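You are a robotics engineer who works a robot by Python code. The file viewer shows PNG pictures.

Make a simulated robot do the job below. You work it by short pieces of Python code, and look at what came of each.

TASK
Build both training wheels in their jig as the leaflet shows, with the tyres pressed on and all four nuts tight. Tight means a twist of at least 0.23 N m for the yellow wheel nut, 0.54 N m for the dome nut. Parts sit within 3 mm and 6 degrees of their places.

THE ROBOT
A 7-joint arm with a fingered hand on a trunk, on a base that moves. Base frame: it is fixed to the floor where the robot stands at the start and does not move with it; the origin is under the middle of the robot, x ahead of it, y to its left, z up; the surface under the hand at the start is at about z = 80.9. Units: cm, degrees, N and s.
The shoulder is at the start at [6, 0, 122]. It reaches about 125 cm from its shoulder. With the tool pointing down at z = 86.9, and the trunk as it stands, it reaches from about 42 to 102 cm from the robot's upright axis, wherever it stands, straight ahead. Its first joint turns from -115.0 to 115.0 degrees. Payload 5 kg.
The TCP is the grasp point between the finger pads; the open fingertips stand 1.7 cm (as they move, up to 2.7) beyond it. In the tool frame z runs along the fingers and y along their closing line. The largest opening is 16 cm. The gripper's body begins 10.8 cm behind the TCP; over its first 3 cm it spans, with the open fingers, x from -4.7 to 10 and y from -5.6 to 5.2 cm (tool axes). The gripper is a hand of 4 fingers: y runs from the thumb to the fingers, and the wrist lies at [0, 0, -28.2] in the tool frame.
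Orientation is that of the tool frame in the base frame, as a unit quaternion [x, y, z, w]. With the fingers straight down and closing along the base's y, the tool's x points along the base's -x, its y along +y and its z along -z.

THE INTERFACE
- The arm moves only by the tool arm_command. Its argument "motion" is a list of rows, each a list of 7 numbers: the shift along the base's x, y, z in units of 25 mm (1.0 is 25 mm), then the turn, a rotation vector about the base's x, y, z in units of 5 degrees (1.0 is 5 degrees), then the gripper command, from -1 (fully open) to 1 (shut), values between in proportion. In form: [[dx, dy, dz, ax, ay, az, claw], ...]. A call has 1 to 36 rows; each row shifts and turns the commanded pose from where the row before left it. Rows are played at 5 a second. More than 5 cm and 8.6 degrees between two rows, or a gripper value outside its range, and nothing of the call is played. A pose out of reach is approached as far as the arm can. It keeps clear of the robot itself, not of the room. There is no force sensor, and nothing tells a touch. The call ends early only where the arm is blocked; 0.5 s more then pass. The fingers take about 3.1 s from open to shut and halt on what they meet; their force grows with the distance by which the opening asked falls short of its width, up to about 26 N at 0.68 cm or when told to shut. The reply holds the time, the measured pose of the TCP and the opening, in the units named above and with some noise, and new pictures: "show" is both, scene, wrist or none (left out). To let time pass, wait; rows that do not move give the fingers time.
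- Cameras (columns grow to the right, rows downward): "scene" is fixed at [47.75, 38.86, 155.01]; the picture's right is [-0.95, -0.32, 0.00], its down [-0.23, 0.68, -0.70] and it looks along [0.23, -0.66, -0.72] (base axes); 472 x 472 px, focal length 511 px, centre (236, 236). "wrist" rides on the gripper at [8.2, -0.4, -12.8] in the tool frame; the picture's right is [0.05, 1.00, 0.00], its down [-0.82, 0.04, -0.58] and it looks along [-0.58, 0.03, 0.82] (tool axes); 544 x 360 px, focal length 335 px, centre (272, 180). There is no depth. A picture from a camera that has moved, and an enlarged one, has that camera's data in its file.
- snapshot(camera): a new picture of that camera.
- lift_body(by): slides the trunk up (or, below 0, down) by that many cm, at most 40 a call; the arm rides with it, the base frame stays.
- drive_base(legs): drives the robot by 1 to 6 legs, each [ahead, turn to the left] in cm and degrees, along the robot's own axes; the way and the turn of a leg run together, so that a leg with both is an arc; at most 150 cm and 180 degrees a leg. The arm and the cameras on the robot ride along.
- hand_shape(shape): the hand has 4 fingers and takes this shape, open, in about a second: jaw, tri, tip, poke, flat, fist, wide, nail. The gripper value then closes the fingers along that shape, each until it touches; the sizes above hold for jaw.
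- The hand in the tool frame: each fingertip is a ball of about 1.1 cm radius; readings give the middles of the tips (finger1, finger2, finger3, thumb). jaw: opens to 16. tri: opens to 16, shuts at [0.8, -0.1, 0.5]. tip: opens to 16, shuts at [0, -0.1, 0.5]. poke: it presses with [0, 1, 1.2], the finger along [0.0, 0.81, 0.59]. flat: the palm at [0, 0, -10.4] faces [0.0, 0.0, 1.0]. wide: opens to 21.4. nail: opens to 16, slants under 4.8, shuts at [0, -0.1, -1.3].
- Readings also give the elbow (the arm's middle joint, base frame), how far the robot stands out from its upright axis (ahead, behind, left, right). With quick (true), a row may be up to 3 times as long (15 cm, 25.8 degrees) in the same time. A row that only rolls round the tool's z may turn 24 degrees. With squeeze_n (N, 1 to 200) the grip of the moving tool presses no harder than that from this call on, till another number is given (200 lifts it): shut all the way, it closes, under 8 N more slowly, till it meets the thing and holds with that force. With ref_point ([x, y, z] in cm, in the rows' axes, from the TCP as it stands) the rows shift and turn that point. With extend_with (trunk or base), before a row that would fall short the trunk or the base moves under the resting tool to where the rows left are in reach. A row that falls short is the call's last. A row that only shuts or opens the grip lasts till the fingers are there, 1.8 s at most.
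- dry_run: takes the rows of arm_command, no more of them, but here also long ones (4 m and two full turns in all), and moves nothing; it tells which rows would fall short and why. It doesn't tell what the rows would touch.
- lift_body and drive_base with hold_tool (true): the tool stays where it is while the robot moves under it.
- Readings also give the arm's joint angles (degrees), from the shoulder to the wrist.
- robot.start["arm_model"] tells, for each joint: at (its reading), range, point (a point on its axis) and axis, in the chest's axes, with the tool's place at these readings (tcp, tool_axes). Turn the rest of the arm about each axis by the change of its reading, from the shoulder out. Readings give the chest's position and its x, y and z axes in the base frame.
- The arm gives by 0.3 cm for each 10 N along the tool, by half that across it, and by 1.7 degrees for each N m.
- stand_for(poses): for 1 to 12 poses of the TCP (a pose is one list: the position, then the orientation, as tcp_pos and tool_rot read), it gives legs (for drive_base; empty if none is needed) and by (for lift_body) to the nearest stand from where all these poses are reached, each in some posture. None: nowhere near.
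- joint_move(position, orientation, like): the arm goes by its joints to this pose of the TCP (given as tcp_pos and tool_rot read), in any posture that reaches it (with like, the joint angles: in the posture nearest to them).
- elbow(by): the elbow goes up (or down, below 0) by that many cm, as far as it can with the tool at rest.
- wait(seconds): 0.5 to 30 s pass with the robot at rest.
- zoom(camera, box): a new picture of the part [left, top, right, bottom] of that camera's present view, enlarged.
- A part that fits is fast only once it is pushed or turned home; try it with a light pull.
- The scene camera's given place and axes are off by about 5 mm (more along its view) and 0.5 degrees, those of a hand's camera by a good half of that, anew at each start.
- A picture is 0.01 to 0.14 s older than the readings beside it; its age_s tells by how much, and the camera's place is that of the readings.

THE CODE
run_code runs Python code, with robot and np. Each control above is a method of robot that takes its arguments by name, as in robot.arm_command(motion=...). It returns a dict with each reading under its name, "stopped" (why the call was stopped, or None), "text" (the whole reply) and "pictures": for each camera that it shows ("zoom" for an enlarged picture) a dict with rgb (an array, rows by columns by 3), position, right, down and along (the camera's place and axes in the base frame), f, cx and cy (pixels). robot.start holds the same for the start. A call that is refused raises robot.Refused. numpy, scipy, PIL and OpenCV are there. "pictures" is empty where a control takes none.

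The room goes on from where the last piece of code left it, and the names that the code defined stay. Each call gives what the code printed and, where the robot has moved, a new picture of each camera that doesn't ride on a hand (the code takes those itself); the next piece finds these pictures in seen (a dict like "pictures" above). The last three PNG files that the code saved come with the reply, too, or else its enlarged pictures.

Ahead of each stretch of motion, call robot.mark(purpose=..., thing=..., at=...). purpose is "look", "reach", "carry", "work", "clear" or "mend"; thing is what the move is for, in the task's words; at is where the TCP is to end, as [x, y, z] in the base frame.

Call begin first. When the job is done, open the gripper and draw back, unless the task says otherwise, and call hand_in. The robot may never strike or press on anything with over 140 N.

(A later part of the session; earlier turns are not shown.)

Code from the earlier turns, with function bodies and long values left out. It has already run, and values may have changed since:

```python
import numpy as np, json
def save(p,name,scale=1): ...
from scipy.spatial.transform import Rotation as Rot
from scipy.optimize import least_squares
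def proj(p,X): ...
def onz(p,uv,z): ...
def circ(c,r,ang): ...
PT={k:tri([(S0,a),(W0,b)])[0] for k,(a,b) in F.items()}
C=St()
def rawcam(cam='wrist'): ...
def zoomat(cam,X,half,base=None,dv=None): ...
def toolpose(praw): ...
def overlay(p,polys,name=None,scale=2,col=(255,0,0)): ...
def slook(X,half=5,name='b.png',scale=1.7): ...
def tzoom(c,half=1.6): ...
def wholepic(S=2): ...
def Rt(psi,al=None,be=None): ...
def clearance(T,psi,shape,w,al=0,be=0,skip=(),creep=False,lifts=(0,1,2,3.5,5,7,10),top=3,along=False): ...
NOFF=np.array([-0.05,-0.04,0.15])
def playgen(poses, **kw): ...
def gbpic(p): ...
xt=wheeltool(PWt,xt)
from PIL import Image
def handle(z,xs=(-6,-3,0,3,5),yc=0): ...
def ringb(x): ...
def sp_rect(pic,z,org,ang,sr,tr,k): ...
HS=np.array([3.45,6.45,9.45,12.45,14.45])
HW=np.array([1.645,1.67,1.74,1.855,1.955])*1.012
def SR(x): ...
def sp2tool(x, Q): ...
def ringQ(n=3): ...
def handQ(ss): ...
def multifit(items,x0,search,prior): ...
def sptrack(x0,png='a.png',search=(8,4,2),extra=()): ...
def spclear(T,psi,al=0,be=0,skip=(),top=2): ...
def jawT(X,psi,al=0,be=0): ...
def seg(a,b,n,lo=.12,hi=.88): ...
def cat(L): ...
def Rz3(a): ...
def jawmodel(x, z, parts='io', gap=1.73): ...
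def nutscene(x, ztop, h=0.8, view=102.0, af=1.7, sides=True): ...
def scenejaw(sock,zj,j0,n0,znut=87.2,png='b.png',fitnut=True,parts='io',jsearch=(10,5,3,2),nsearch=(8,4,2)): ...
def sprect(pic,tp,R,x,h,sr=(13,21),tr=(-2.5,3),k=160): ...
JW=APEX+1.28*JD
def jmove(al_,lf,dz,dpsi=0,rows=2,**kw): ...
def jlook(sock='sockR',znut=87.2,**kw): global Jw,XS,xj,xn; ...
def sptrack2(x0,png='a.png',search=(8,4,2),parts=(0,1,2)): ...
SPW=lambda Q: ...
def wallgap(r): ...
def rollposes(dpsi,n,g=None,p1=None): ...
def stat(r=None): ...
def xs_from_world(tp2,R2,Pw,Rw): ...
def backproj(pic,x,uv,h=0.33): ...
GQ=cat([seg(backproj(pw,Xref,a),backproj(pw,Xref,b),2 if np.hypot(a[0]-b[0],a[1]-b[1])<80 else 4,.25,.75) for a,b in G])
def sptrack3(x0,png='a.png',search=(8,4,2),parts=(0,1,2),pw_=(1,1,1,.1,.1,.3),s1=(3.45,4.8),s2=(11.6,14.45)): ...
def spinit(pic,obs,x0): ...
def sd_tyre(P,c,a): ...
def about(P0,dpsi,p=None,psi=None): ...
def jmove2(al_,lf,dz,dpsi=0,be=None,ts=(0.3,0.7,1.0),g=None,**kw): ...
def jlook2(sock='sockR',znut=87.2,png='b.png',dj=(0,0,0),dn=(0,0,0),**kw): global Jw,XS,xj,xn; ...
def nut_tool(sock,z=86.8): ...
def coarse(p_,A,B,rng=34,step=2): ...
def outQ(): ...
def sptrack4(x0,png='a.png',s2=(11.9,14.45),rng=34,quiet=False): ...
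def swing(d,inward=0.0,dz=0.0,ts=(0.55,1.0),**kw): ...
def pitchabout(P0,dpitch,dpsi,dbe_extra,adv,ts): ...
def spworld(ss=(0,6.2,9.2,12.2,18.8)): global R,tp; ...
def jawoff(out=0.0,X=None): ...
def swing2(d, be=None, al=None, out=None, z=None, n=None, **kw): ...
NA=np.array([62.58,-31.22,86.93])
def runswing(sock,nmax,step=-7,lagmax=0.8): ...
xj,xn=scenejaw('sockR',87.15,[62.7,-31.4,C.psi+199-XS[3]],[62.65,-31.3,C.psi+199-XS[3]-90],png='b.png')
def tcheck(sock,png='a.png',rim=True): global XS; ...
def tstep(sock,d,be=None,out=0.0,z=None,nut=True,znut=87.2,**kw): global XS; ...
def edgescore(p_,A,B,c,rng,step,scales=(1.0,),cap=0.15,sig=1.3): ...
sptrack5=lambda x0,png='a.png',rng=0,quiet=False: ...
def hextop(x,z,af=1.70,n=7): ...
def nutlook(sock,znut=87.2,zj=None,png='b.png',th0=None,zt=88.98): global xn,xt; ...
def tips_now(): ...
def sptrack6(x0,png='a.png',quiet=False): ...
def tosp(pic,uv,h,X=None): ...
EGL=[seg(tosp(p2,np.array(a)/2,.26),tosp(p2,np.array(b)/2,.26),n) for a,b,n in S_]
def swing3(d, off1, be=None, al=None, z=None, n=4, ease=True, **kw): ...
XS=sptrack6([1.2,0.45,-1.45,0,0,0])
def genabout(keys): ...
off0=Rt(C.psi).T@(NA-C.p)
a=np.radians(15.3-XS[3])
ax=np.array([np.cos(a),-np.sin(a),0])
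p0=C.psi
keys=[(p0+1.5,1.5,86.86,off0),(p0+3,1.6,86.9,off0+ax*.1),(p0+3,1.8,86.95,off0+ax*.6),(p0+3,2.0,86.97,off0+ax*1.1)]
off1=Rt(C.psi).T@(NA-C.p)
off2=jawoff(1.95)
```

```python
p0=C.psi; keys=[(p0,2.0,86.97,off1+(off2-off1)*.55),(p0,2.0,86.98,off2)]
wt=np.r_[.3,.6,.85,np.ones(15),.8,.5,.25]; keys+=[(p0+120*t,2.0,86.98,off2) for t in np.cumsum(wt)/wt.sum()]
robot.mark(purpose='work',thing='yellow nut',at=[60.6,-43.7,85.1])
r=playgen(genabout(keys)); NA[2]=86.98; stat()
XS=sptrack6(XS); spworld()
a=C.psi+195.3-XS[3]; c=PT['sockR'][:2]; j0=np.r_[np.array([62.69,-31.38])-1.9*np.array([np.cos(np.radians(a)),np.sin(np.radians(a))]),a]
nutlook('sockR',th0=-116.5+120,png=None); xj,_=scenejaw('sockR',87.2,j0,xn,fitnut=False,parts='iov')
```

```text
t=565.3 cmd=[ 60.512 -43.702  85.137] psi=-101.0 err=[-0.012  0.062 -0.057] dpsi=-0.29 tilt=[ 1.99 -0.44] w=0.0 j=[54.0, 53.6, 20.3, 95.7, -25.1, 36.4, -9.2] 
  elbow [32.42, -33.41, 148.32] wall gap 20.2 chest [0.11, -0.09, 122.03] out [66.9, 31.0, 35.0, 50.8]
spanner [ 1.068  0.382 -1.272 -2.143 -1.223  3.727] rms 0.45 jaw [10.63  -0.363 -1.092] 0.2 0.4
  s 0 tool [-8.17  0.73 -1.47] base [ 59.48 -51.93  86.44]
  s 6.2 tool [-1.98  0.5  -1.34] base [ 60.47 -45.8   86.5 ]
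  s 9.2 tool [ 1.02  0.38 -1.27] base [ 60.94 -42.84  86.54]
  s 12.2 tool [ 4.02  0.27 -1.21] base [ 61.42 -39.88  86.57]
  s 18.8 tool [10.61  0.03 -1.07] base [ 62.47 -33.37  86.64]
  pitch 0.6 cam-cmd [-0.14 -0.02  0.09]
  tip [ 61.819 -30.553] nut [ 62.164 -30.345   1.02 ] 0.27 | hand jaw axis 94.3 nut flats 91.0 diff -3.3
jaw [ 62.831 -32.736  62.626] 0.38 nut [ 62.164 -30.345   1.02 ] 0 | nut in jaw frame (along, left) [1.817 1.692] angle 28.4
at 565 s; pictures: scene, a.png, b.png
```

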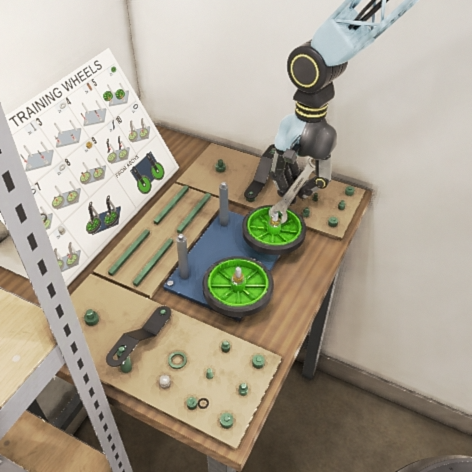

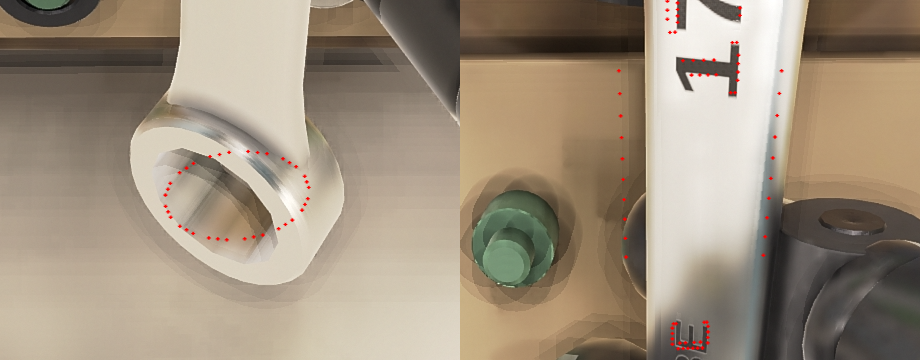

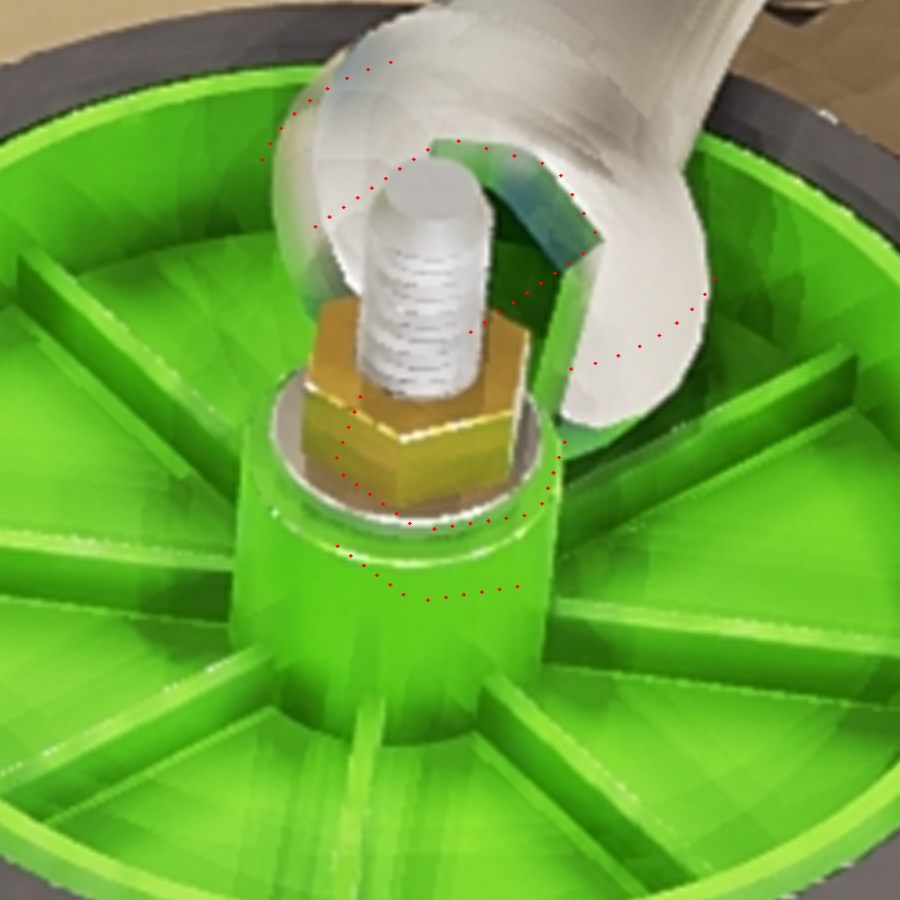

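```python
p=wholepic(2); save(p,'c.png',1); slook(np.array([61,-40,86]),10,'b.png',1.9); print(C.last['fingertips'])
```

```text
[[3.02, 0.2, 0.45], [0.01, 1.16, 0.96], [-2.96, 0.27, 0.46], [-0.07, -0.63, 0.4]]
at 565 s; pictures: c.png, b.png
```

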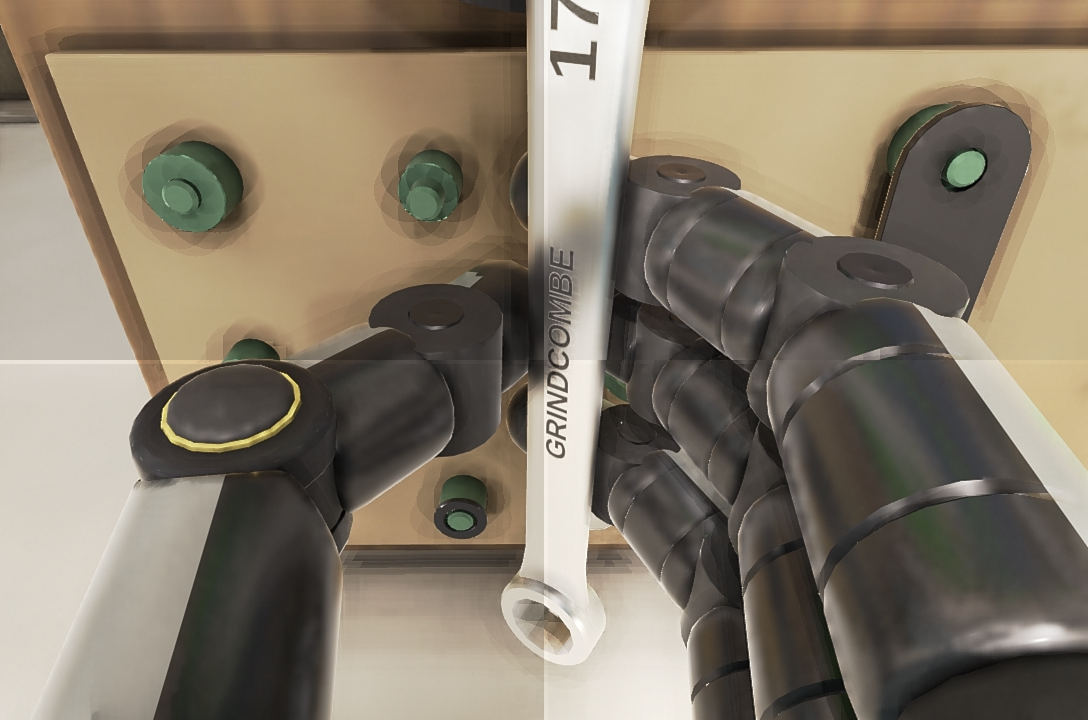

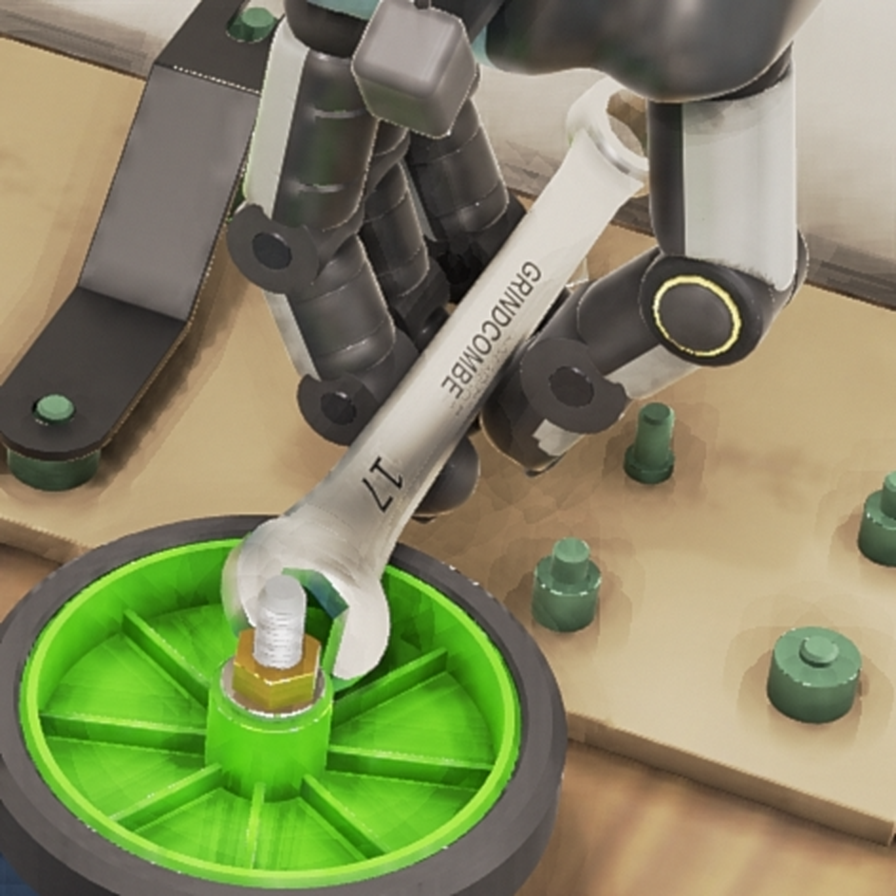

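```python
def handQ2(ss,roll,th=0.5):
    # silhouette of an oval section for a view from above, by roll
    w=lambda s:np.interp(s,HS,HW)/2; A=[];B=[]; ro=np.radians(roll)
    for s in ss:
        for sg in (-1,1):
            def pt(s):
                t=np.interp(s,[6,14],[.47,.6])/2; a=w(s)-t; return [s,sg*(a+t*np.cos(ro)),-sg*t*np.sin(ro)*-1*-1]
            A.append(pt(s)); B.append(pt(s+.02))
    return np.array(A),np.array(B)
def sptrack7(x0,png='a.png',quiet=False,wide=True):
    x0=np.array(x0,float); Q=cat([ringQ(),outQ()]); sc_=12.5
    HQ=cat([GQ]+EGL+([handQ(np.linspace(11.7,14.0,10))] if abs(x0[5])<12 else []))
    for it,(h1,h2,r1,r2) in enumerate([(4.0,3.0,110,60),(2.4,2.3,16,12)][0 if wide else 1:]):
        p1=tzoom(sp2tool(x0,(0,0,.55))[0],h1); p2=tzoom(sp2tool(x0,(sc_,0,0))[0],h2)
        c1=proj(p1,sp2tool(x0,(0,0,.55)))[0]; c2=proj(p2,sp2tool(x0,(sc_,0,.33)))[0]; scs=(0.92,0.96,1,1.04,1.08) if r1>50 else (1,)
        best=None
        for dr in ((-12,-6,0,6,12) if r1>50 else (-4,-2,0,2,4)):
            x=x0.copy(); x[5]+=dr; s1,d1,k1=edgescore(p1,sp2tool(x,Q[0]),sp2tool(x,Q[1]),c1,r1,2,scs)
            if best is None or s1>best[0]: best=(s1,d1,k1,x)
        s1,d1,k1,x0=best; c1=proj(p1,sp2tool(x0,(0,0,.55)))[0]; c2=proj(p2,sp2tool(x0,(sc_,0,.33)))[0]
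        s2,d2,k2=edgescore(p2,sp2tool(x0,HQ[0]),sp2tool(x0,HQ[1]),c2,r2,2,scs,cap=0.6)
        dep=lambda p_,x,q:(sp2tool(x,q)[0]-p_['position'])@p_['along']
        o=least_squares(lambda x:np.r_[proj(p1,sp2tool(x,(0,0,.55)))[0]-c1-d1,proj(p2,sp2tool(x,(sc_,0,.33)))[0]-c2-d2,(dep(p2,x,(sc_,0,.33))-dep(p2,x0,(sc_,0,.33))/k2)*3,(x-x0)*[1,1,1,.1,.1,3]],x0); x0=o.x
    x1=x0.copy(); RQ=ringQ()
    items=[(p1,lambda x:(sp2tool(x,RQ[0]),sp2tool(x,RQ[1]))),(p2,lambda x:(sp2tool(x,HQ[0]),sp2tool(x,HQ[1])))]
    x,rms=multifit(items,x1,(6,4,2),lambda x:(x-x1)*np.array([1,1,1,.1,.1,.05]))
    if not quiet: print('spanner',x.round(3),'rms',round(rms,2),'jaw',sp2tool(x,JW)[0].round(3),round(s1,2),round(s2,2))
    if png: Image.fromarray(np.hstack([overlay(p_,[m(x)[0]],None,1)[:,40:500] for p_,m in items])).save(png)
    return x
XS=sptrack7([1.2,0.45,-1.4,0,0,-40]); spworld()
XS=sptrack7(XS,wide=False)
s=zoomat('scene',np.array([62,-35,86.5]),5); tp,R=toolpose(rawcam())
def spout():
    A,B=jawmodel([0,0,15.3],0.33,'iov'); return A+[JW[0],JW[1],0]
Image.fromarray(overlay(s,[tp+sp2tool(XS,spout())@R.T,tp+sp2tool(XS,GQ[0])@R.T],None,2)).save('b.png')
```

```text
spanner [  1.077   0.535  -1.396  -1.235  -1.918 -31.795] rms 0.12 jaw [10.64  -0.001 -0.871] 0.35 0.46
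  s 0 tool [-8.17  0.73 -1.71] base [ 59.49 -51.93  86.67]
  s 6.2 tool [-1.97  0.6  -1.5 ] base [ 60.57 -45.82  86.66]
  s 9.2 tool [ 1.03  0.54 -1.4 ] base [ 61.09 -42.87  86.66]
  s 12.2 tool [ 4.02  0.47 -1.3 ] base [ 61.62 -39.91  86.66]
  s 18.8 tool [10.62  0.33 -1.08] base [ 62.77 -33.42  86.65]
  pitch -0.1 cam-cmd [-0.14 -0.02  0.09]
spanner [  1.079   0.532  -1.404  -1.247  -1.873 -31.7  ] rms 0.11 jaw [10.642 -0.006 -0.887] 0.35 0.52
at 565 s; pictures: a.png, b.png
```

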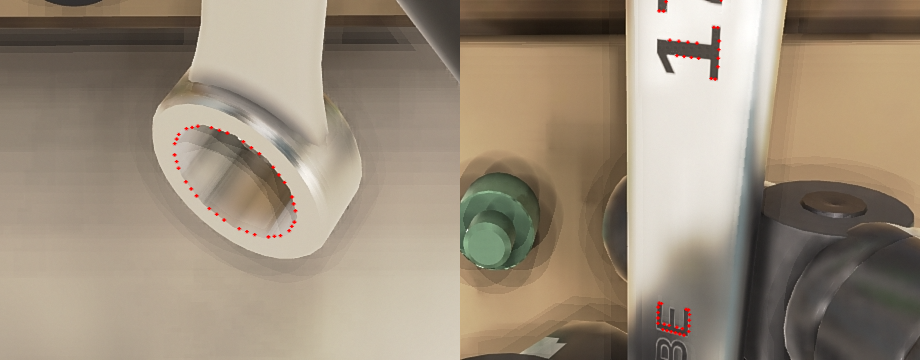

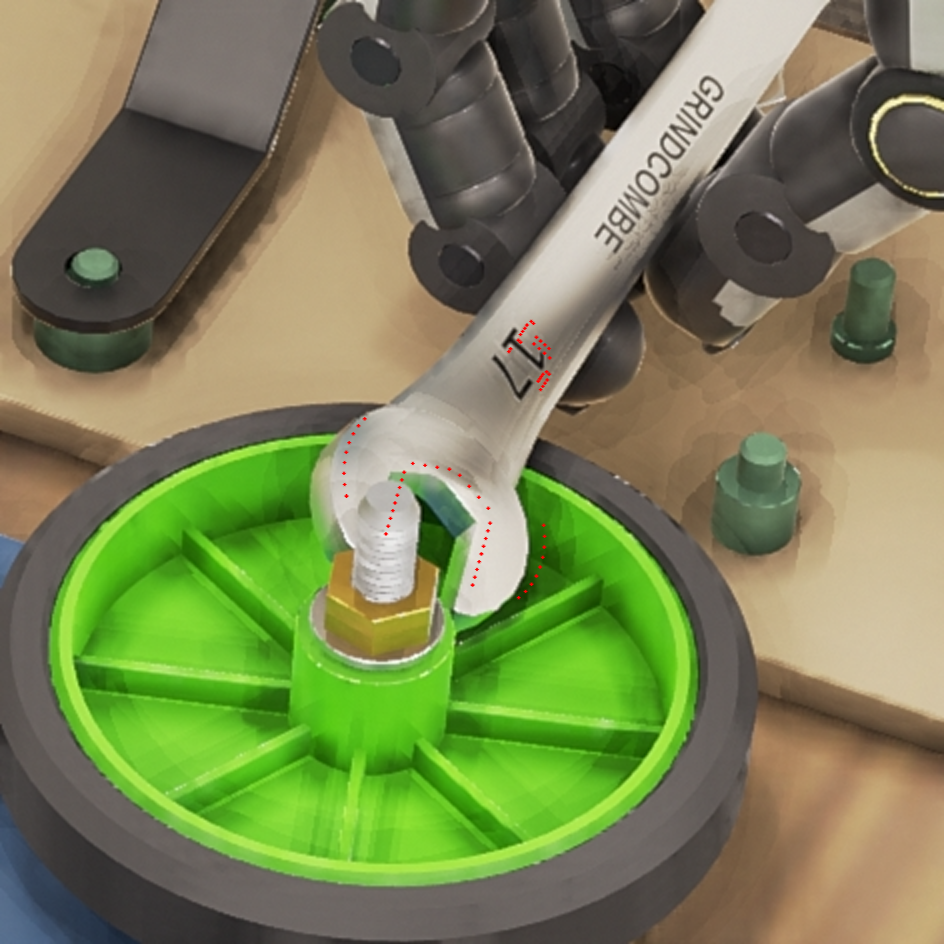

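```python
sptrack5=lambda x0,png='a.png',rng=0,quiet=False: sptrack7(x0,png=png,quiet=quiet)
def spR(axis,pitch=0.0,roll=0.0):
    # world orientation of the spanner's tool-like frame (x along the handle to the jaw, y right, z down)
    return Rt(axis-195.3,0,0)@Rot.from_rotvec(np.radians([0,pitch,0])).as_matrix()@Rot.from_rotvec(np.radians([roll,0,0])).as_matrix()
def handfor(P,axis,pitch=0.0,roll=0.0,X=None,g0=None):
    X=XS if X is None else X; Rw=spR(axis,pitch,roll)@SR(X).T; g0=[C.psi,C.al,C.be] if g0 is None else g0
    o=least_squares(lambda q:Rot.from_matrix(Rt(*q)@Rw.T).as_rotvec(),g0); q=o.x
    return np.array(P,float)-Rw@sp2tool(X,JW)[0],q[0],q[1],q[2]
def spnow(X=None):
    X=XS if X is None else X; Rw=Rt(C.psi)@SR(X); P=C.p+Rt(C.psi)@sp2tool(X,JW)[0]
    o=least_squares(lambda q:Rot.from_matrix(spR(*q)@Rw.T).as_rotvec(),[C.psi+195.3,0,0]); return P,o.x
def spmove(P,axis=None,pitch=None,roll=None,n=4,X=None,run=True,**kw):
    P0,q0=spnow(X); q1=np.array([q0[0] if axis is None else axis,q0[1] if pitch is None else pitch,q0[2] if roll is None else roll]); gen=[]; g0=None
    wt=np.ones(n)
    if n>=3: wt[0]=.55; wt[-1]=.45
    for t in np.cumsum(wt)/wt.sum():
        T,ps,al,be=handfor(P0+(np.array(P)-P0)*t,*(q0+(q1-q0)*t),X=X,g0=g0); g0=[ps,al,be]; gen.append((T,ps,al,be,C.g))
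    return playgen(gen,**kw) if run else gen
def dirv(a): return np.array([np.cos(np.radians(a)),np.sin(np.radians(a)),0])
def nutlook(sock,znut=87.2,zj=None,png='b.png',th0=None,zt=88.98,tip0=None,rng=8):
    global xn,xt
    s=zoomat('scene',np.r_[PT[sock][:2],znut+.3],2); c=TIP0[sock] if tip0 is None else np.array(tip0); th0=spnow()[1][0]-90 if th0 is None else th0
    tipm=lambda x:(circ([x[0],x[1],zt],.38,np.radians(np.arange(0,360,15))),circ([x[0],x[1],zt],.38,np.radians(np.arange(0,360,15))+.01))
    A,B=tipm(c); _,d,_=edgescore(s,A,B,proj(s,np.r_[c,zt])[0],rng,1,sig=1.0); c1=np.ravel(onz(s,proj(s,np.r_[c,zt])[0]+d,zt))[:2]
    xt,r0=multifit([(s,tipm)],c1,(2,1.5),lambda x:(x-c1)*.5)
    def vis(x0):
        A,B=hextop(x0,znut); uv=proj(s,A); a=proj(s,np.r_[x0[:2],znut])[0]; b=proj(s,np.r_[xt,zt])[0]; t=np.clip((uv-a)@(b-a)/((b-a)@(b-a)),0,1); dist=np.linalg.norm(uv-a-t[:,None]*(b-a),axis=1)
        return dist>0.6*s['f']/((np.r_[c,znut]-s['position'])@s['along'])
    c2=c+(xt-c)*.72+NOFF; best=None
    for dth in (-6,-3,0,3,6):
        x0=np.r_[c2,th0+dth]; m=vis(x0); A,B=hextop(x0,znut); sc,d,_=edgescore(s,A[m],B[m],proj(s,np.r_[c2,znut])[0],5,1,sig=1.0,cap=1.0)
        if best is None or sc>best[0]: best=(sc,np.r_[np.ravel(onz(s,proj(s,np.r_[c2,znut])[0]+d,znut))[:2],th0+dth],m)
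    x0,m=best[1:]; mk=lambda x:tuple(v[m] for v in hextop(x,znut))
    xn,r1=multifit([(s,mk)],x0,(2.5,1.5),lambda x:(x-x0)*[.5,.5,.02])
    print('  tip',xt.round(3),'nut',xn.round(3),round(r1,2),'| jaw axis',round(spnow()[1][0],1),'nut flats',round(xn[2]+90,1))
    if png:
        im=overlay(s,[mk(xn)[0],tipm(xt)[0]],None,4); q=(proj(s,np.r_[c,znut])[0]*4).astype(int); Image.fromarray(im[max(0,q[1]-400):q[1]+400,max(0,q[0]-450):q[0]+450]).save(png)
TIP0={'sockR':np.array([62.70,-31.43]),'sockL':PT['sockL'][:2].copy()}; NOFF=np.array([-.02,.1])
nutlook('sockR',th0=3.5); print(spnow())
axn=xn[2]+90; P=np.r_[NA[:2],86.95]-1.85*dirv(axn)
gen=spmove(P,axn,0.5,0.0,n=8,run=False)
for T,ps,al,be,g in gen[1::2]: print(T.round(2),round(ps,1),round(al,1),round(be,1),clearance(T-[0,0,.3],ps,'jaw',0,al,be,skip=('yL','yR'))[:3])
```

```text
tip [ 62.713 -31.382] nut [ 62.655 -31.274   9.213] 0.22 | jaw axis 95.6 nut flats 99.2
(array([ 62.528, -33.29 ,  86.395]), array([ 95.555,   0.127, -31.743]))
[ 60.59 -43.65  85.28] -100.3 7.0 1.9 [(1.22, 'pgR1', 'thumb'), (1.85, 'ringR', 'outer'), (2.17, 'slpR', 'outer')]
[ 60.7  -43.59  85.49] -99.4 16.1 1.8 [(1.55, 'pgR1', 'thumb'), (1.92, 'ringR', 'outer'), (2.08, 'wheelR', 'outer')]
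[ 60.82 -43.53  85.74] -98.4 25.2 1.6 [(1.95, 'pgR1', 'thumb'), (1.98, 'wheelR', 'outer'), (2.05, 'ringR', 'outer')]
[ 60.92 -43.49  85.93] -97.7 31.7 1.5 [(1.67, 'brR', 'outer'), (1.92, 'wheelR', 'outer'), (2.16, 'ringR', 'outer')]
at 565 s; pictures: b.png
```

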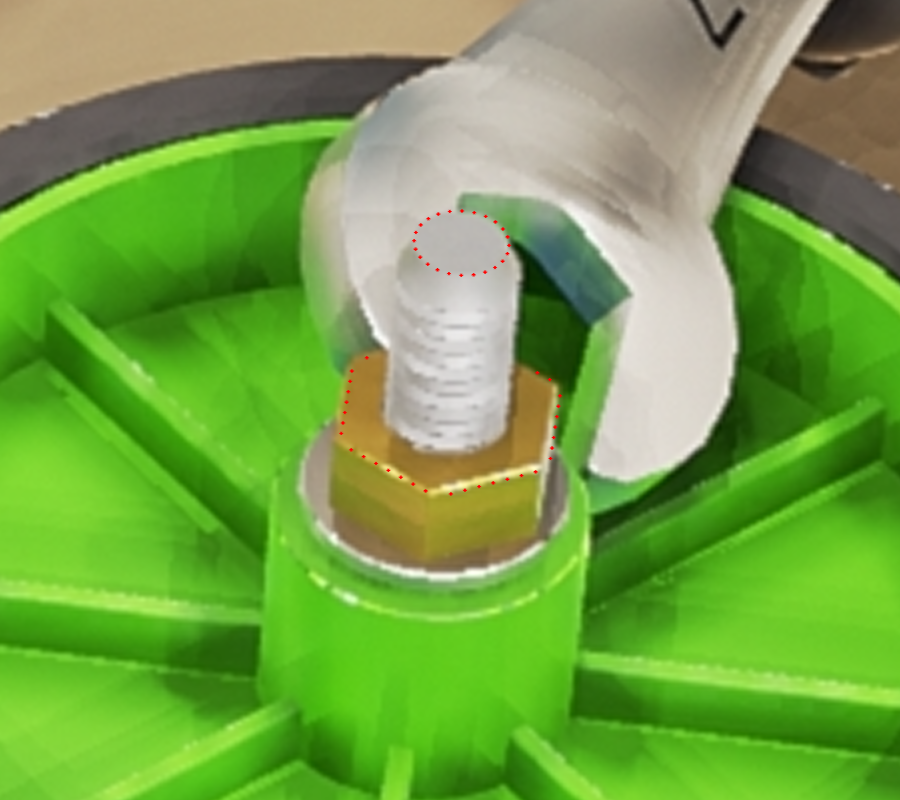

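```python
r=spmove(P,axn,0.5,-1.0,n=9); stat(); print(r['fingertips'])
XS=sptrack7(XS); print(spnow()); spworld((0,9.2,18.8))
nutlook('sockR',th0=9,png=None); P0,q0=spnow()
xj,_=scenejaw('sockR',87.25,np.r_[P0[:2]+[.1,-.1],q0[0]],xn,fitnut=False,parts='iov')
```

```text
t=567.5 cmd=[ 60.933 -43.496  85.911] psi=-97.7 err=[-0.023 -0.044  0.139] dpsi=-0.11 tilt=[ 5.24 28.5 ] w=0.0 j=[42.1, 65.7, 15.0, 69.7, -25.1, 76.9, -11.7] 
  elbow [41.56, -30.78, 138.86] wall gap 24.1 chest [0.11, -0.08, 122.03] out [81.3, 31.0, 35.0, 52.0]
[[2.96, 0.0, 0.63], [-0.02, 0.99, 0.91], [-3.02, 0.06, 0.52], [-0.03, -0.44, 0.32]]
spanner [  0.847   0.641  -1.369  -0.814  -3.628 -43.217] rms 0.08 jaw [10.391  0.223 -0.497] 0.32 0.44
(array([ 62.84 , -33.284,  86.491]), array([ 99.738,  -1.23 , -12.493]))
  s 0 tool [-8.38  0.77 -1.95] base [ 61.39 -51.95  87.27]
  s 9.2 tool [ 0.8   0.64 -1.37] base [ 62.31 -42.8   87.04]
  s 18.8 tool [10.38  0.51 -0.76] base [ 63.27 -33.25  86.79]
  pitch -1.4 cam-cmd [0.03 0.1  0.25]
  tip [ 62.717 -31.383] nut [ 62.662 -31.296  10.319] 0.29 | jaw axis 99.7 nut flats 100.3
jaw [ 62.702 -32.462 104.759] 0.48 nut [ 62.662 -31.296  10.319] 0 | nut in jaw frame (along, left) [ 1.137 -0.259] angle -4.4
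at 568 s; pictures: scene, a.png, b.png
```

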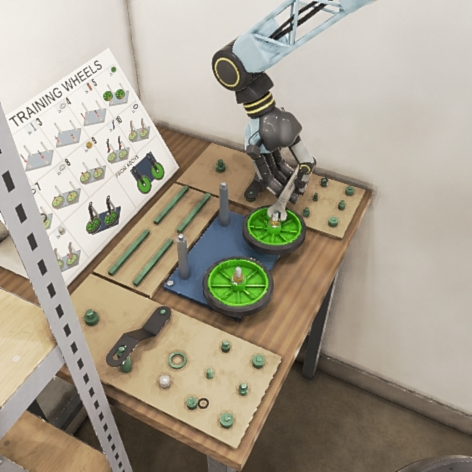

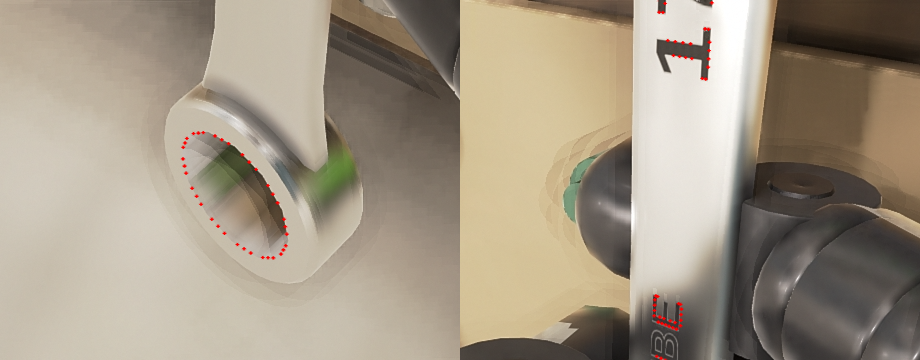

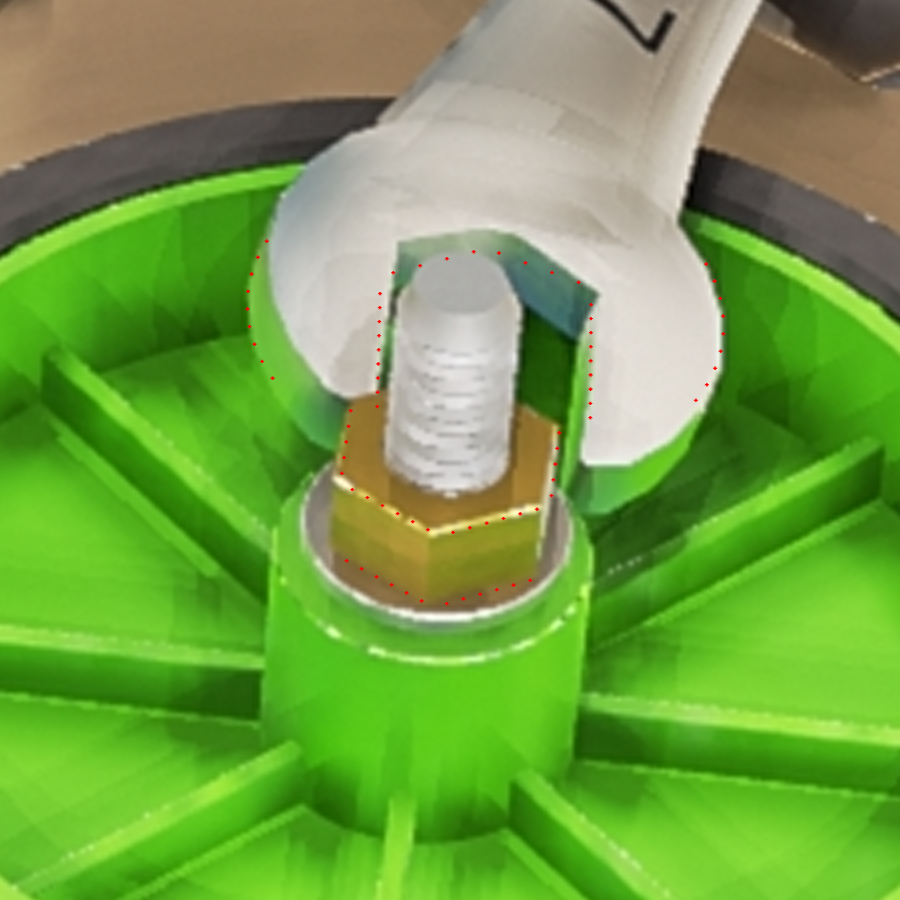

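```python
def spcam():
    tp,R=toolpose(rawcam()); Rw=R@SR(XS); o=least_squares(lambda q:Rot.from_matrix(spR(*q)@Rw.T).as_rotvec(),spnow()[1]); return tp+R@sp2tool(XS,JW)[0],o.x
def jaw3(sock,znut=87.2,png='b.png',parts='iov',search=(14,7,3,2)):
    """jaw top face fitted in the scene picture with the height, pitch and roll from the hand camera"""
    global xj
    Ps=[spcam() for k in range(3)]; P=np.mean([p[0] for p in Ps],0); q=np.mean([p[1] for p in Ps],0)
    s=zoomat('scene',np.r_[(PT[sock][:2]+P[:2])/2,87.3],2); A0,B0=jawmodel([0,0,15.3],0.33,parts); f=lambda A:np.c_[A[:,0],-A[:,1],-A[:,2]]
    def m(x): Rw=spR(x[2],q[1],q[2]); o=np.r_[x[:2],P[2]]; return f(A0)@Rw.T+o,f(B0)@Rw.T+o
    x0=np.r_[P[:2],q[0]]; A,B=m(x0); _,d,_=edgescore(s,A,B,proj(s,P)[0],16,1,sig=1.0,cap=0.5); x0[:2]=np.ravel(onz(s,proj(s,P)[0]+d,P[2]))[:2]
    xj,r1=multifit([(s,m)],x0,(4,2.5,2),lambda x:(x-x0)*[.5,.5,.3])
    dd=Rz3(xj[2])[:2,:2].T@(xn[:2]-xj[:2]); da=(xn[2]-xj[2]-90+30)%60-30
    print('  cam jaw',P.round(2),q.round(1),'scene jaw',xj.round(3),round(r1,2),'| nut in jaw frame (along, left)',dd.round(3),'angle',round(da,1))
    if png:
        im=overlay(s,[m(xj)[0],hextop(xn,znut)[0]],None,4); c=(proj(s,np.r_[(xn[:2]+xj[:2])/2,znut])[0]*4).astype(int); Image.fromarray(im[max(0,c[1]-400):c[1]+400,max(0,c[0]-450):c[0]+450]).save(png)
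    return dd,da,P,q
dd,da,Pc,qc=jaw3('sockR',png='c.png')
P0,q0=spnow(); ax=xn[2]+90
P=P0+(dd[0]-1.75)*dirv(q0[0])+dd[1]*dirv(q0[0]+90)+[0,0,87.0-Pc[2]]
print(P0,P); gen=spmove(P,ax,q0[1]+0.5-qc[1],q0[2]-qc[2],n=5,run=False); T,ps,al,be,g=gen[-1]; print(T,ps,al,be,clearance(T-[0,0,.3],ps,'jaw',0,al,be,skip=('yL','yR')))
```

```text
cam jaw [ 62.9  -33.18  86.71] [ 99.5  -1.4 -12.8] scene jaw [ 62.82  -32.841 100.082] 0.18 | nut in jaw frame (along, left) [ 1.549 -0.115] angle 0.2
[ 62.84  -33.284  86.491] [ 62.988 -33.462  86.784]
[ 61.032 -43.657  86.073] -96.95802748448965 43.5766433534893 3.0717198754011092 [(0.59, 'brR', 'outer'), (2.01, 'ringR', 'outer'), (2.03, 'wheelR', 'outer')]
at 568 s; pictures: c.png
```

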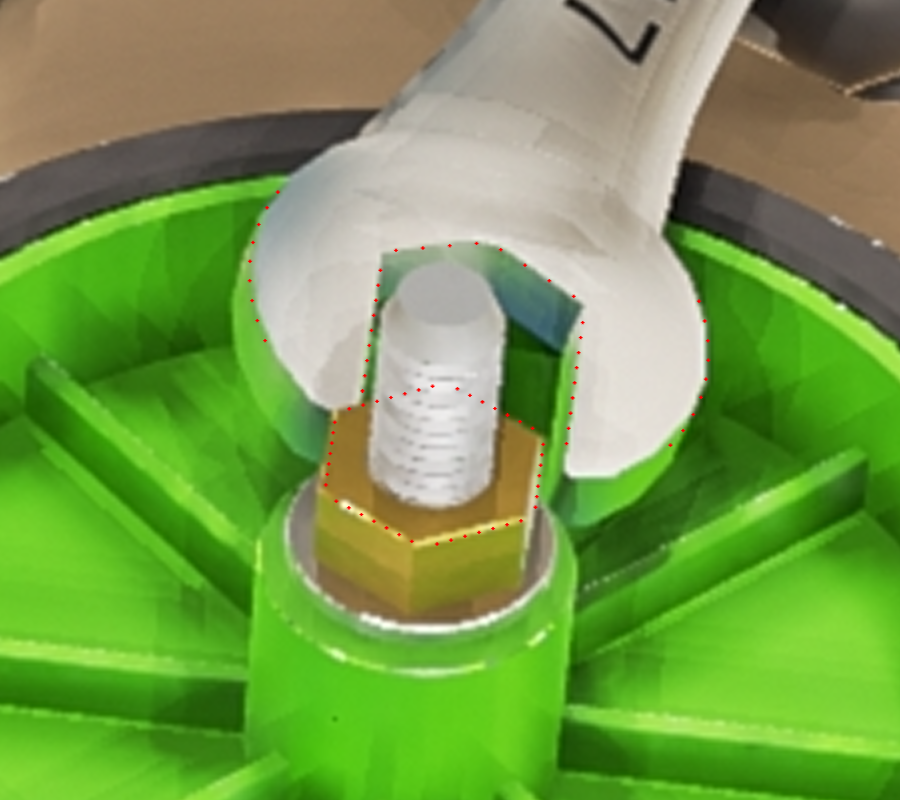

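```python
P=P0+(2.05-1.65)*dirv(q0[0])+dd[1]*dirv(q0[0]+90)+[0,0,0.65]
r=spmove(P,ax,q0[1]+0.3-qc[1],q0[2]-qc[2],n=5); stat(); print(r['fingertips'])
XS=sptrack7(XS); print(spnow())
nutlook('sockR',th0=10,png=None); dd,da,Pc,qc=jaw3('sockR')
```

```text
t=569.4 cmd=[ 60.93  -43.067  86.467] psi=-97.0 err=[-0.06  -0.083 -0.007] dpsi=0.14 tilt=[ 7.39 38.81] w=0.0 j=[38.8, 73.5, 14.0, 56.2, -26.2, 94.9, -14.1] 
  elbow [45.02, -30.11, 131.85] wall gap 25.3 chest [0.04, -0.04, 121.88] out [86.3, 31.0, 35.0, 52.5]
[[3.06, 0.12, 0.49], [-0.02, 0.99, 0.91], [-2.94, -0.04, 0.41], [0.01, -0.53, 0.34]]
spanner [  0.631   0.756  -1.687   0.475  -5.532 -46.297] rms 0.08 jaw [10.146  0.567 -0.484] 0.29 0.47
(array([ 63.091, -33.135,  86.884]), array([100.699,  -1.751,  -2.696]))
  tip [ 62.718 -31.39 ] nut [ 62.661 -31.288   8.915] 0.24 | jaw axis 100.7 nut flats 98.9
  cam jaw [ 63.07 -33.03  86.98] [100.8  -1.8  -2.7] scene jaw [ 63.054 -32.908 100.344] 0.41 | nut in jaw frame (along, left) [1.665 0.096] angle -1.4
at 569 s; pictures: scene, a.png, b.png
```

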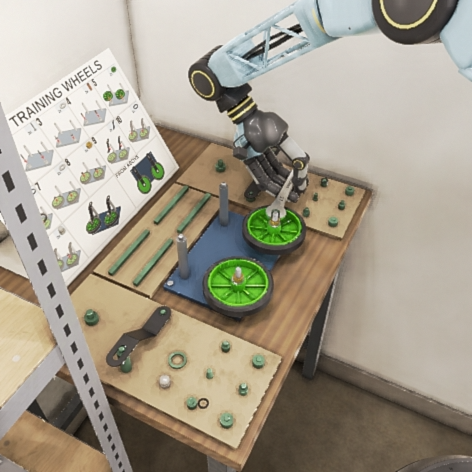

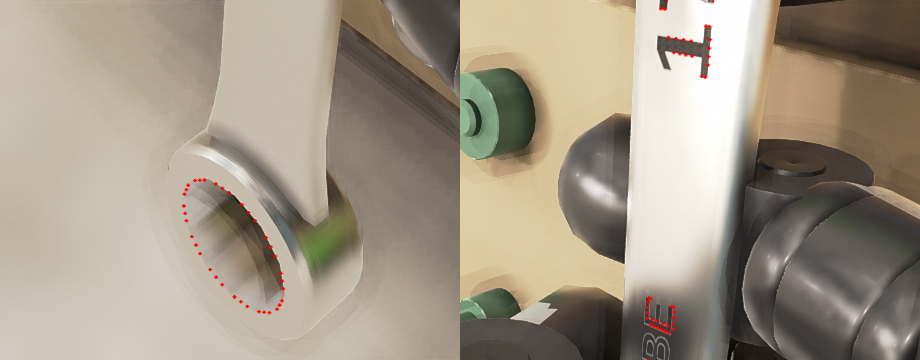

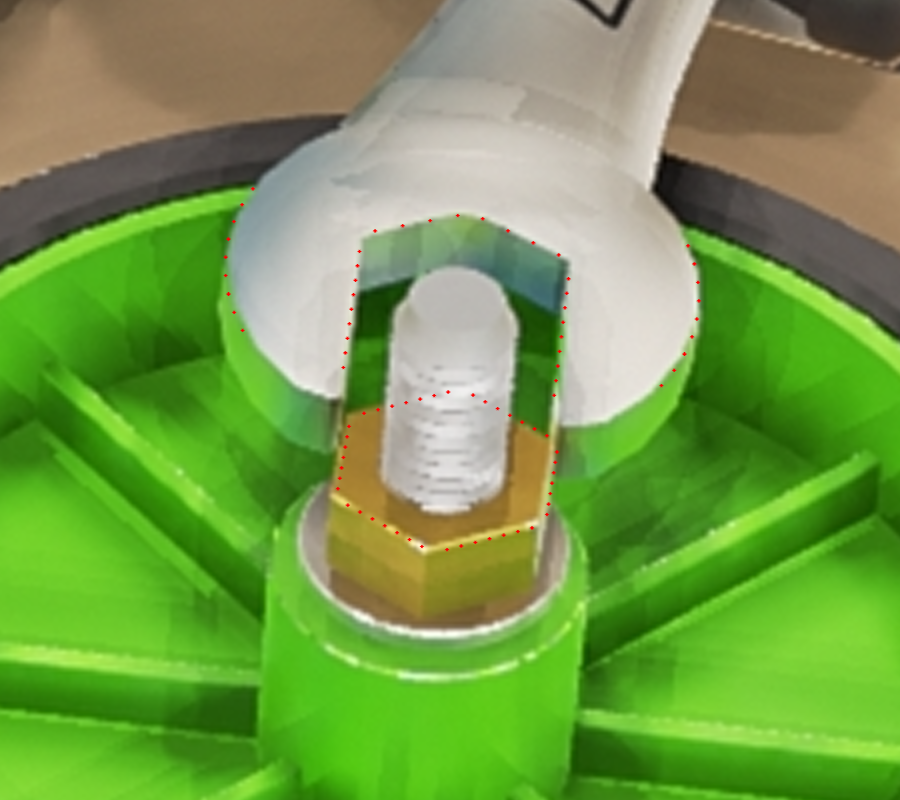

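```python
P0,q0=spnow(); ax=q0[0]+da
P=P0+(1.95-1.45)*dirv(q0[0])+dd[1]*dirv(q0[0]+90)+[0,0,0.27]
r=spmove(P,ax,q0[1]-0.3-qc[1],q0[2]-qc[2],n=3); print(r['fingertips'])
XS=sptrack7(XS); print(spnow())
nutlook('sockR',th0=10,png=None); dd,da,Pc,qc=jaw3('sockR')
```

```text
t=570.4 cmd=[ 60.465 -42.518  86.537] psi=-98.0 err=[-0.095 -0.062  0.063] dpsi=-0.18 tilt=[ 9.54 40.32] w=0.0 j=[38.7, 74.9, 13.8, 54.1, -25.1, 98.4, -14.2] 
[[3.06, 0.12, 0.49], [-0.02, 0.99, 0.91], [-2.94, -0.04, 0.41], [0.01, -0.53, 0.34]]
spanner [  0.634   0.758  -1.713   0.609  -5.339 -46.429] rms 0.06 jaw [10.153  0.592 -0.541] 0.31 0.45
(array([ 62.962, -32.665,  87.176]), array([99.039, -0.204, -0.089]))
  tip [ 62.726 -31.391] nut [ 62.73  -31.351   8.02 ] 0.23 | jaw axis 99.0 nut flats 98.0
  cam jaw [ 62.89 -32.68  87.34] [99.1 -0.4 -0.1] scene jaw [ 62.903 -32.498  99.875] 0.33 | nut in jaw frame (along, left) [ 1.159 -0.026] angle -1.9
at 570 s; pictures: scene, a.png, b.png
```

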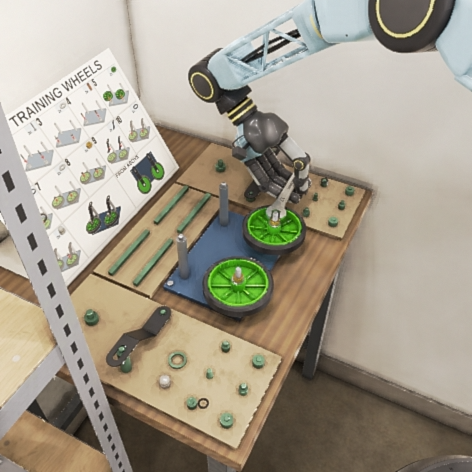

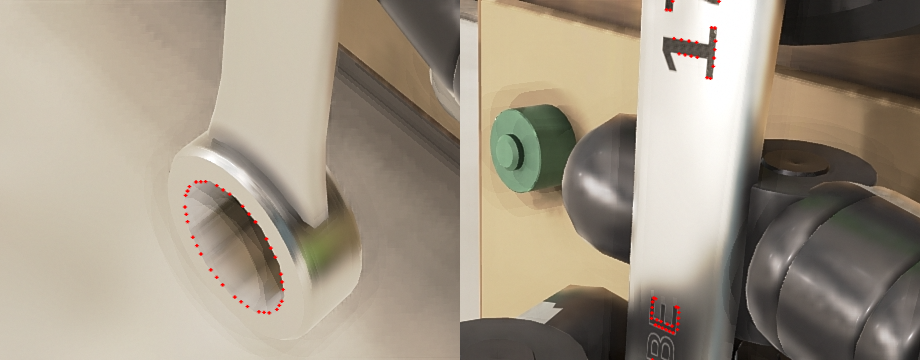

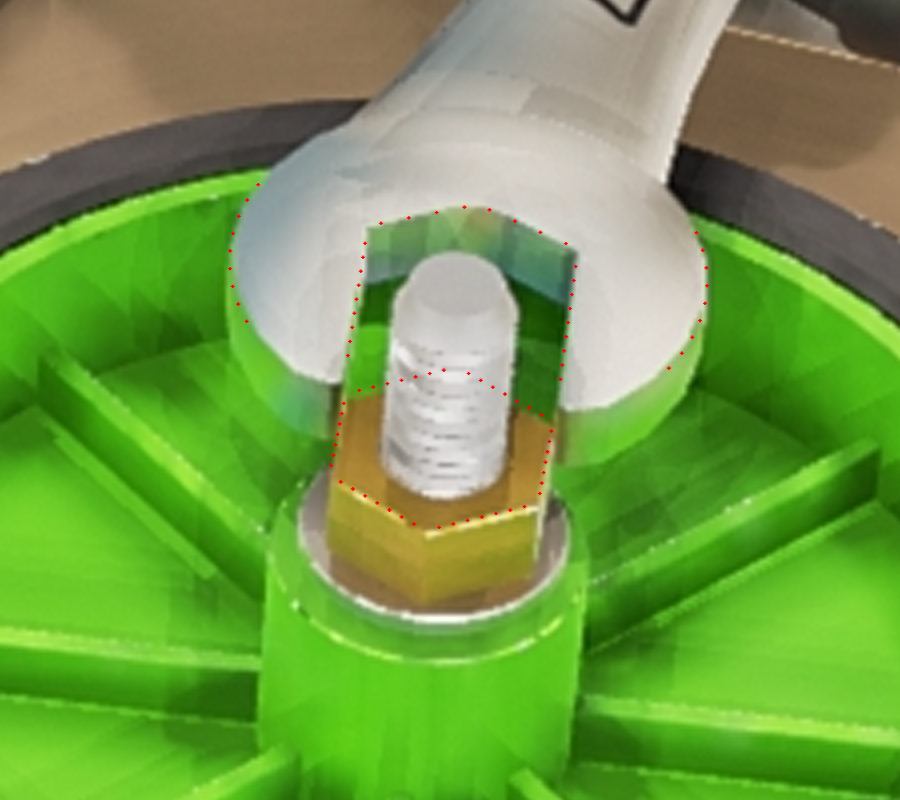

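```python
P0,q0=spnow()
P=P0+1.1*dirv(q0[0]-0.5)+[0,0,-0.08]
gen=spmove(P,q0[0]-0.5,None,None,n=6,run=False); T,ps,al,be,g=gen[-1]; print(clearance(T,ps,'jaw',0,al,be,skip=('yL','yR')))
r=playgen(gen); print(r['fingertips'])
XS=sptrack7(XS); print(spnow())
nutlook('sockR',th0=9,png=None); dd,da,Pc,qc=jaw3('sockR')
```

```text
[(-0.1, 'wheelR', 'outer'), (1.76, 'pgR1', 'mid'), (2.54, 'brR', 'outer')]
t=571.9 cmd=[ 60.216 -41.408  86.457] psi=-98.5 err=[-0.086 -0.182  0.143] dpsi=-0.04 tilt=[ 9.82 40.41] w=0.0 j=[38.6, 74.0, 13.9, 56.4, -24.4, 97.4, -12.9] 
[[2.97, -0.05, 0.57], [-0.02, 0.99, 0.91], [-2.94, -0.04, 0.41], [-0.04, -0.35, 0.32]]
spanner [  0.627   0.764  -1.737   0.706  -5.269 -46.647] rms 0.03 jaw [10.148  0.615 -0.576] 0.32 0.45
(array([ 62.839, -31.591,  87.103]), array([98.421, -0.226, -0.298]))
  tip [ 62.735 -31.375] nut [ 62.728 -31.361   7.511] 0.15 | jaw axis 98.4 nut flats 97.5
  cam jaw [ 62.74 -31.54  87.33] [98.5 -0.4 -0.3] scene jaw [ 62.723 -31.433  99.58 ] 0.43 | nut in jaw frame (along, left) [ 0.07  -0.017] angle -2.1
at 572 s; pictures: scene, a.png, b.png
```

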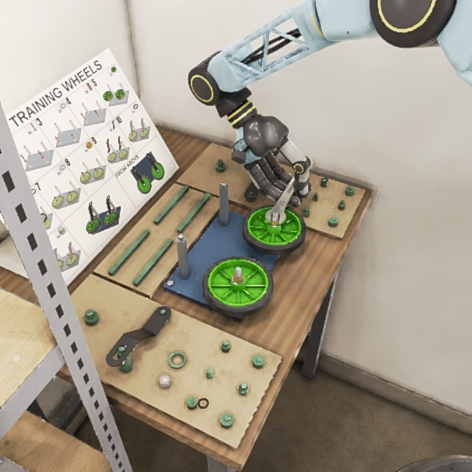

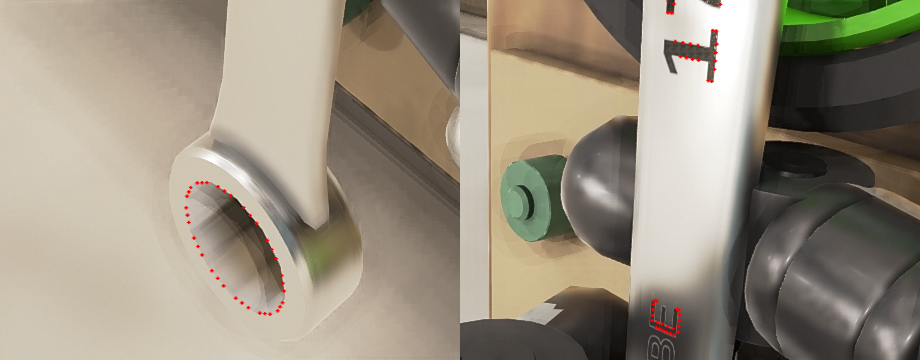

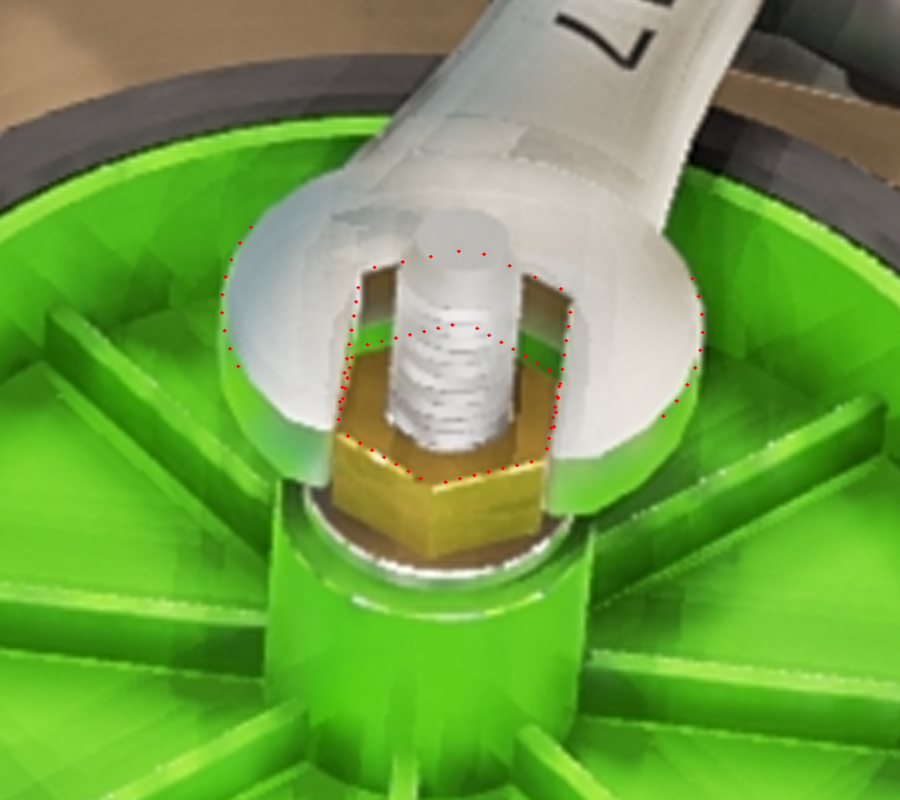

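```python
P0,q0=spnow(); X0=XS.copy(); X1=np.array([0.66,0.46,-1.62,0.3,-2.0,0.0]); NA=np.array([62.58,-31.22,86.82])
ax1=q0[0]-12; out=0.42; A0=P0+out*dirv(q0[0]); gen=[]; g0=None
wt=np.r_[.3,.6,np.ones(8),.7,.4]; ts=np.cumsum(wt)/wt.sum()
for k,t in enumerate(ts):
    ax=q0[0]+(ax1-q0[0])*t; A=A0+(NA-A0)*t; A[2]=A0[2]+(NA[2]-A0[2])*min(1,(k+1)/2.5)
    T,ps,al,be=handfor(A-out*dirv(ax),ax,0,0,X=X0+(X1-X0)*t,g0=g0); g0=[ps,al,be]; gen.append((T,ps,al,be,C.g))
for T,ps,al,be,g in gen[1::2]: print(T.round(2),round(ps,1),round(al,1),round(be,1),clearance(T,ps,'jaw',0,al,be,skip=('yL','yR'))[:2])
r=playgen(gen); stat(); XS=X1.copy()
o=tcheck('sockR'); print(spnow()); nutlook('sockR')
```

```text
[ 60.08 -41.38  86.06] -99.2 42.4 4.5 [(-0.09, 'wheelR', 'outer'), (1.42, 'pgR1', 'mid')]
[ 59.83 -41.34  85.72] -101.1 33.1 4.2 [(-0.05, 'wheelR', 'outer'), (1.18, 'pgR1', 'mid')]
[ 59.62 -41.3   85.49] -103.0 23.8 3.7 [(-0.01, 'wheelR', 'outer'), (1.05, 'pgR1', 'mid')]
[ 59.44 -41.28  85.32] -105.1 14.4 3.1 [(0.06, 'wheelR', 'outer'), (1.0, 'pgR1', 'mid')]
[ 59.28 -41.26  85.21] -107.3 5.1 2.4 [(0.14, 'wheelR', 'outer'), (0.78, 'pgR1', 'thumb')]
[ 59.19 -41.26  85.18] -108.6 -0.0 2.0 [(0.2, 'wheelR', 'outer'), (0.63, 'pgR1', 'thumb')]
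t=574.7 cmd=[ 59.191 -41.259  85.178] psi=-108.6 err=[-0.051 -0.141  0.112] dpsi=0.09 tilt=[ 1.93 -0.73] w=0.0 j=[52.1, 51.0, 17.9, 100.4, -22.4, 32.7, -2.8] 
  elbow [32.55, -31.59, 150.27] wall gap 22.1 chest [-0.01, -0.13, 121.89] out [65.6, 31.0, 35.0, 48.4]
spanner [ 0.695  0.491 -2.263 -0.208 -4.226 -2.109] rms 0.08 jaw [10.252  0.068 -1.543] 0.35 0.61
  rim [10.515  0.047  0.084] nominal [10.511  0.013  0.028] 0.01 -> cmd frame [ 62.61 -31.22  85.46] cam frame [ 62.6  -31.2   85.65]
  tips y [-0.05  0.99 -0.04 -0.35] z [0.57 0.91 0.41 0.32] gap 22.1
(array([ 62.503, -31.62 ,  87.077]), array([86.928, -2.226, -2.127]))
  tip [ 62.633 -31.427] nut [ 62.669 -31.286  -1.423] 0.34 | jaw axis 86.9 nut flats 88.6
at 575 s; pictures: scene, a.png, b.png
```

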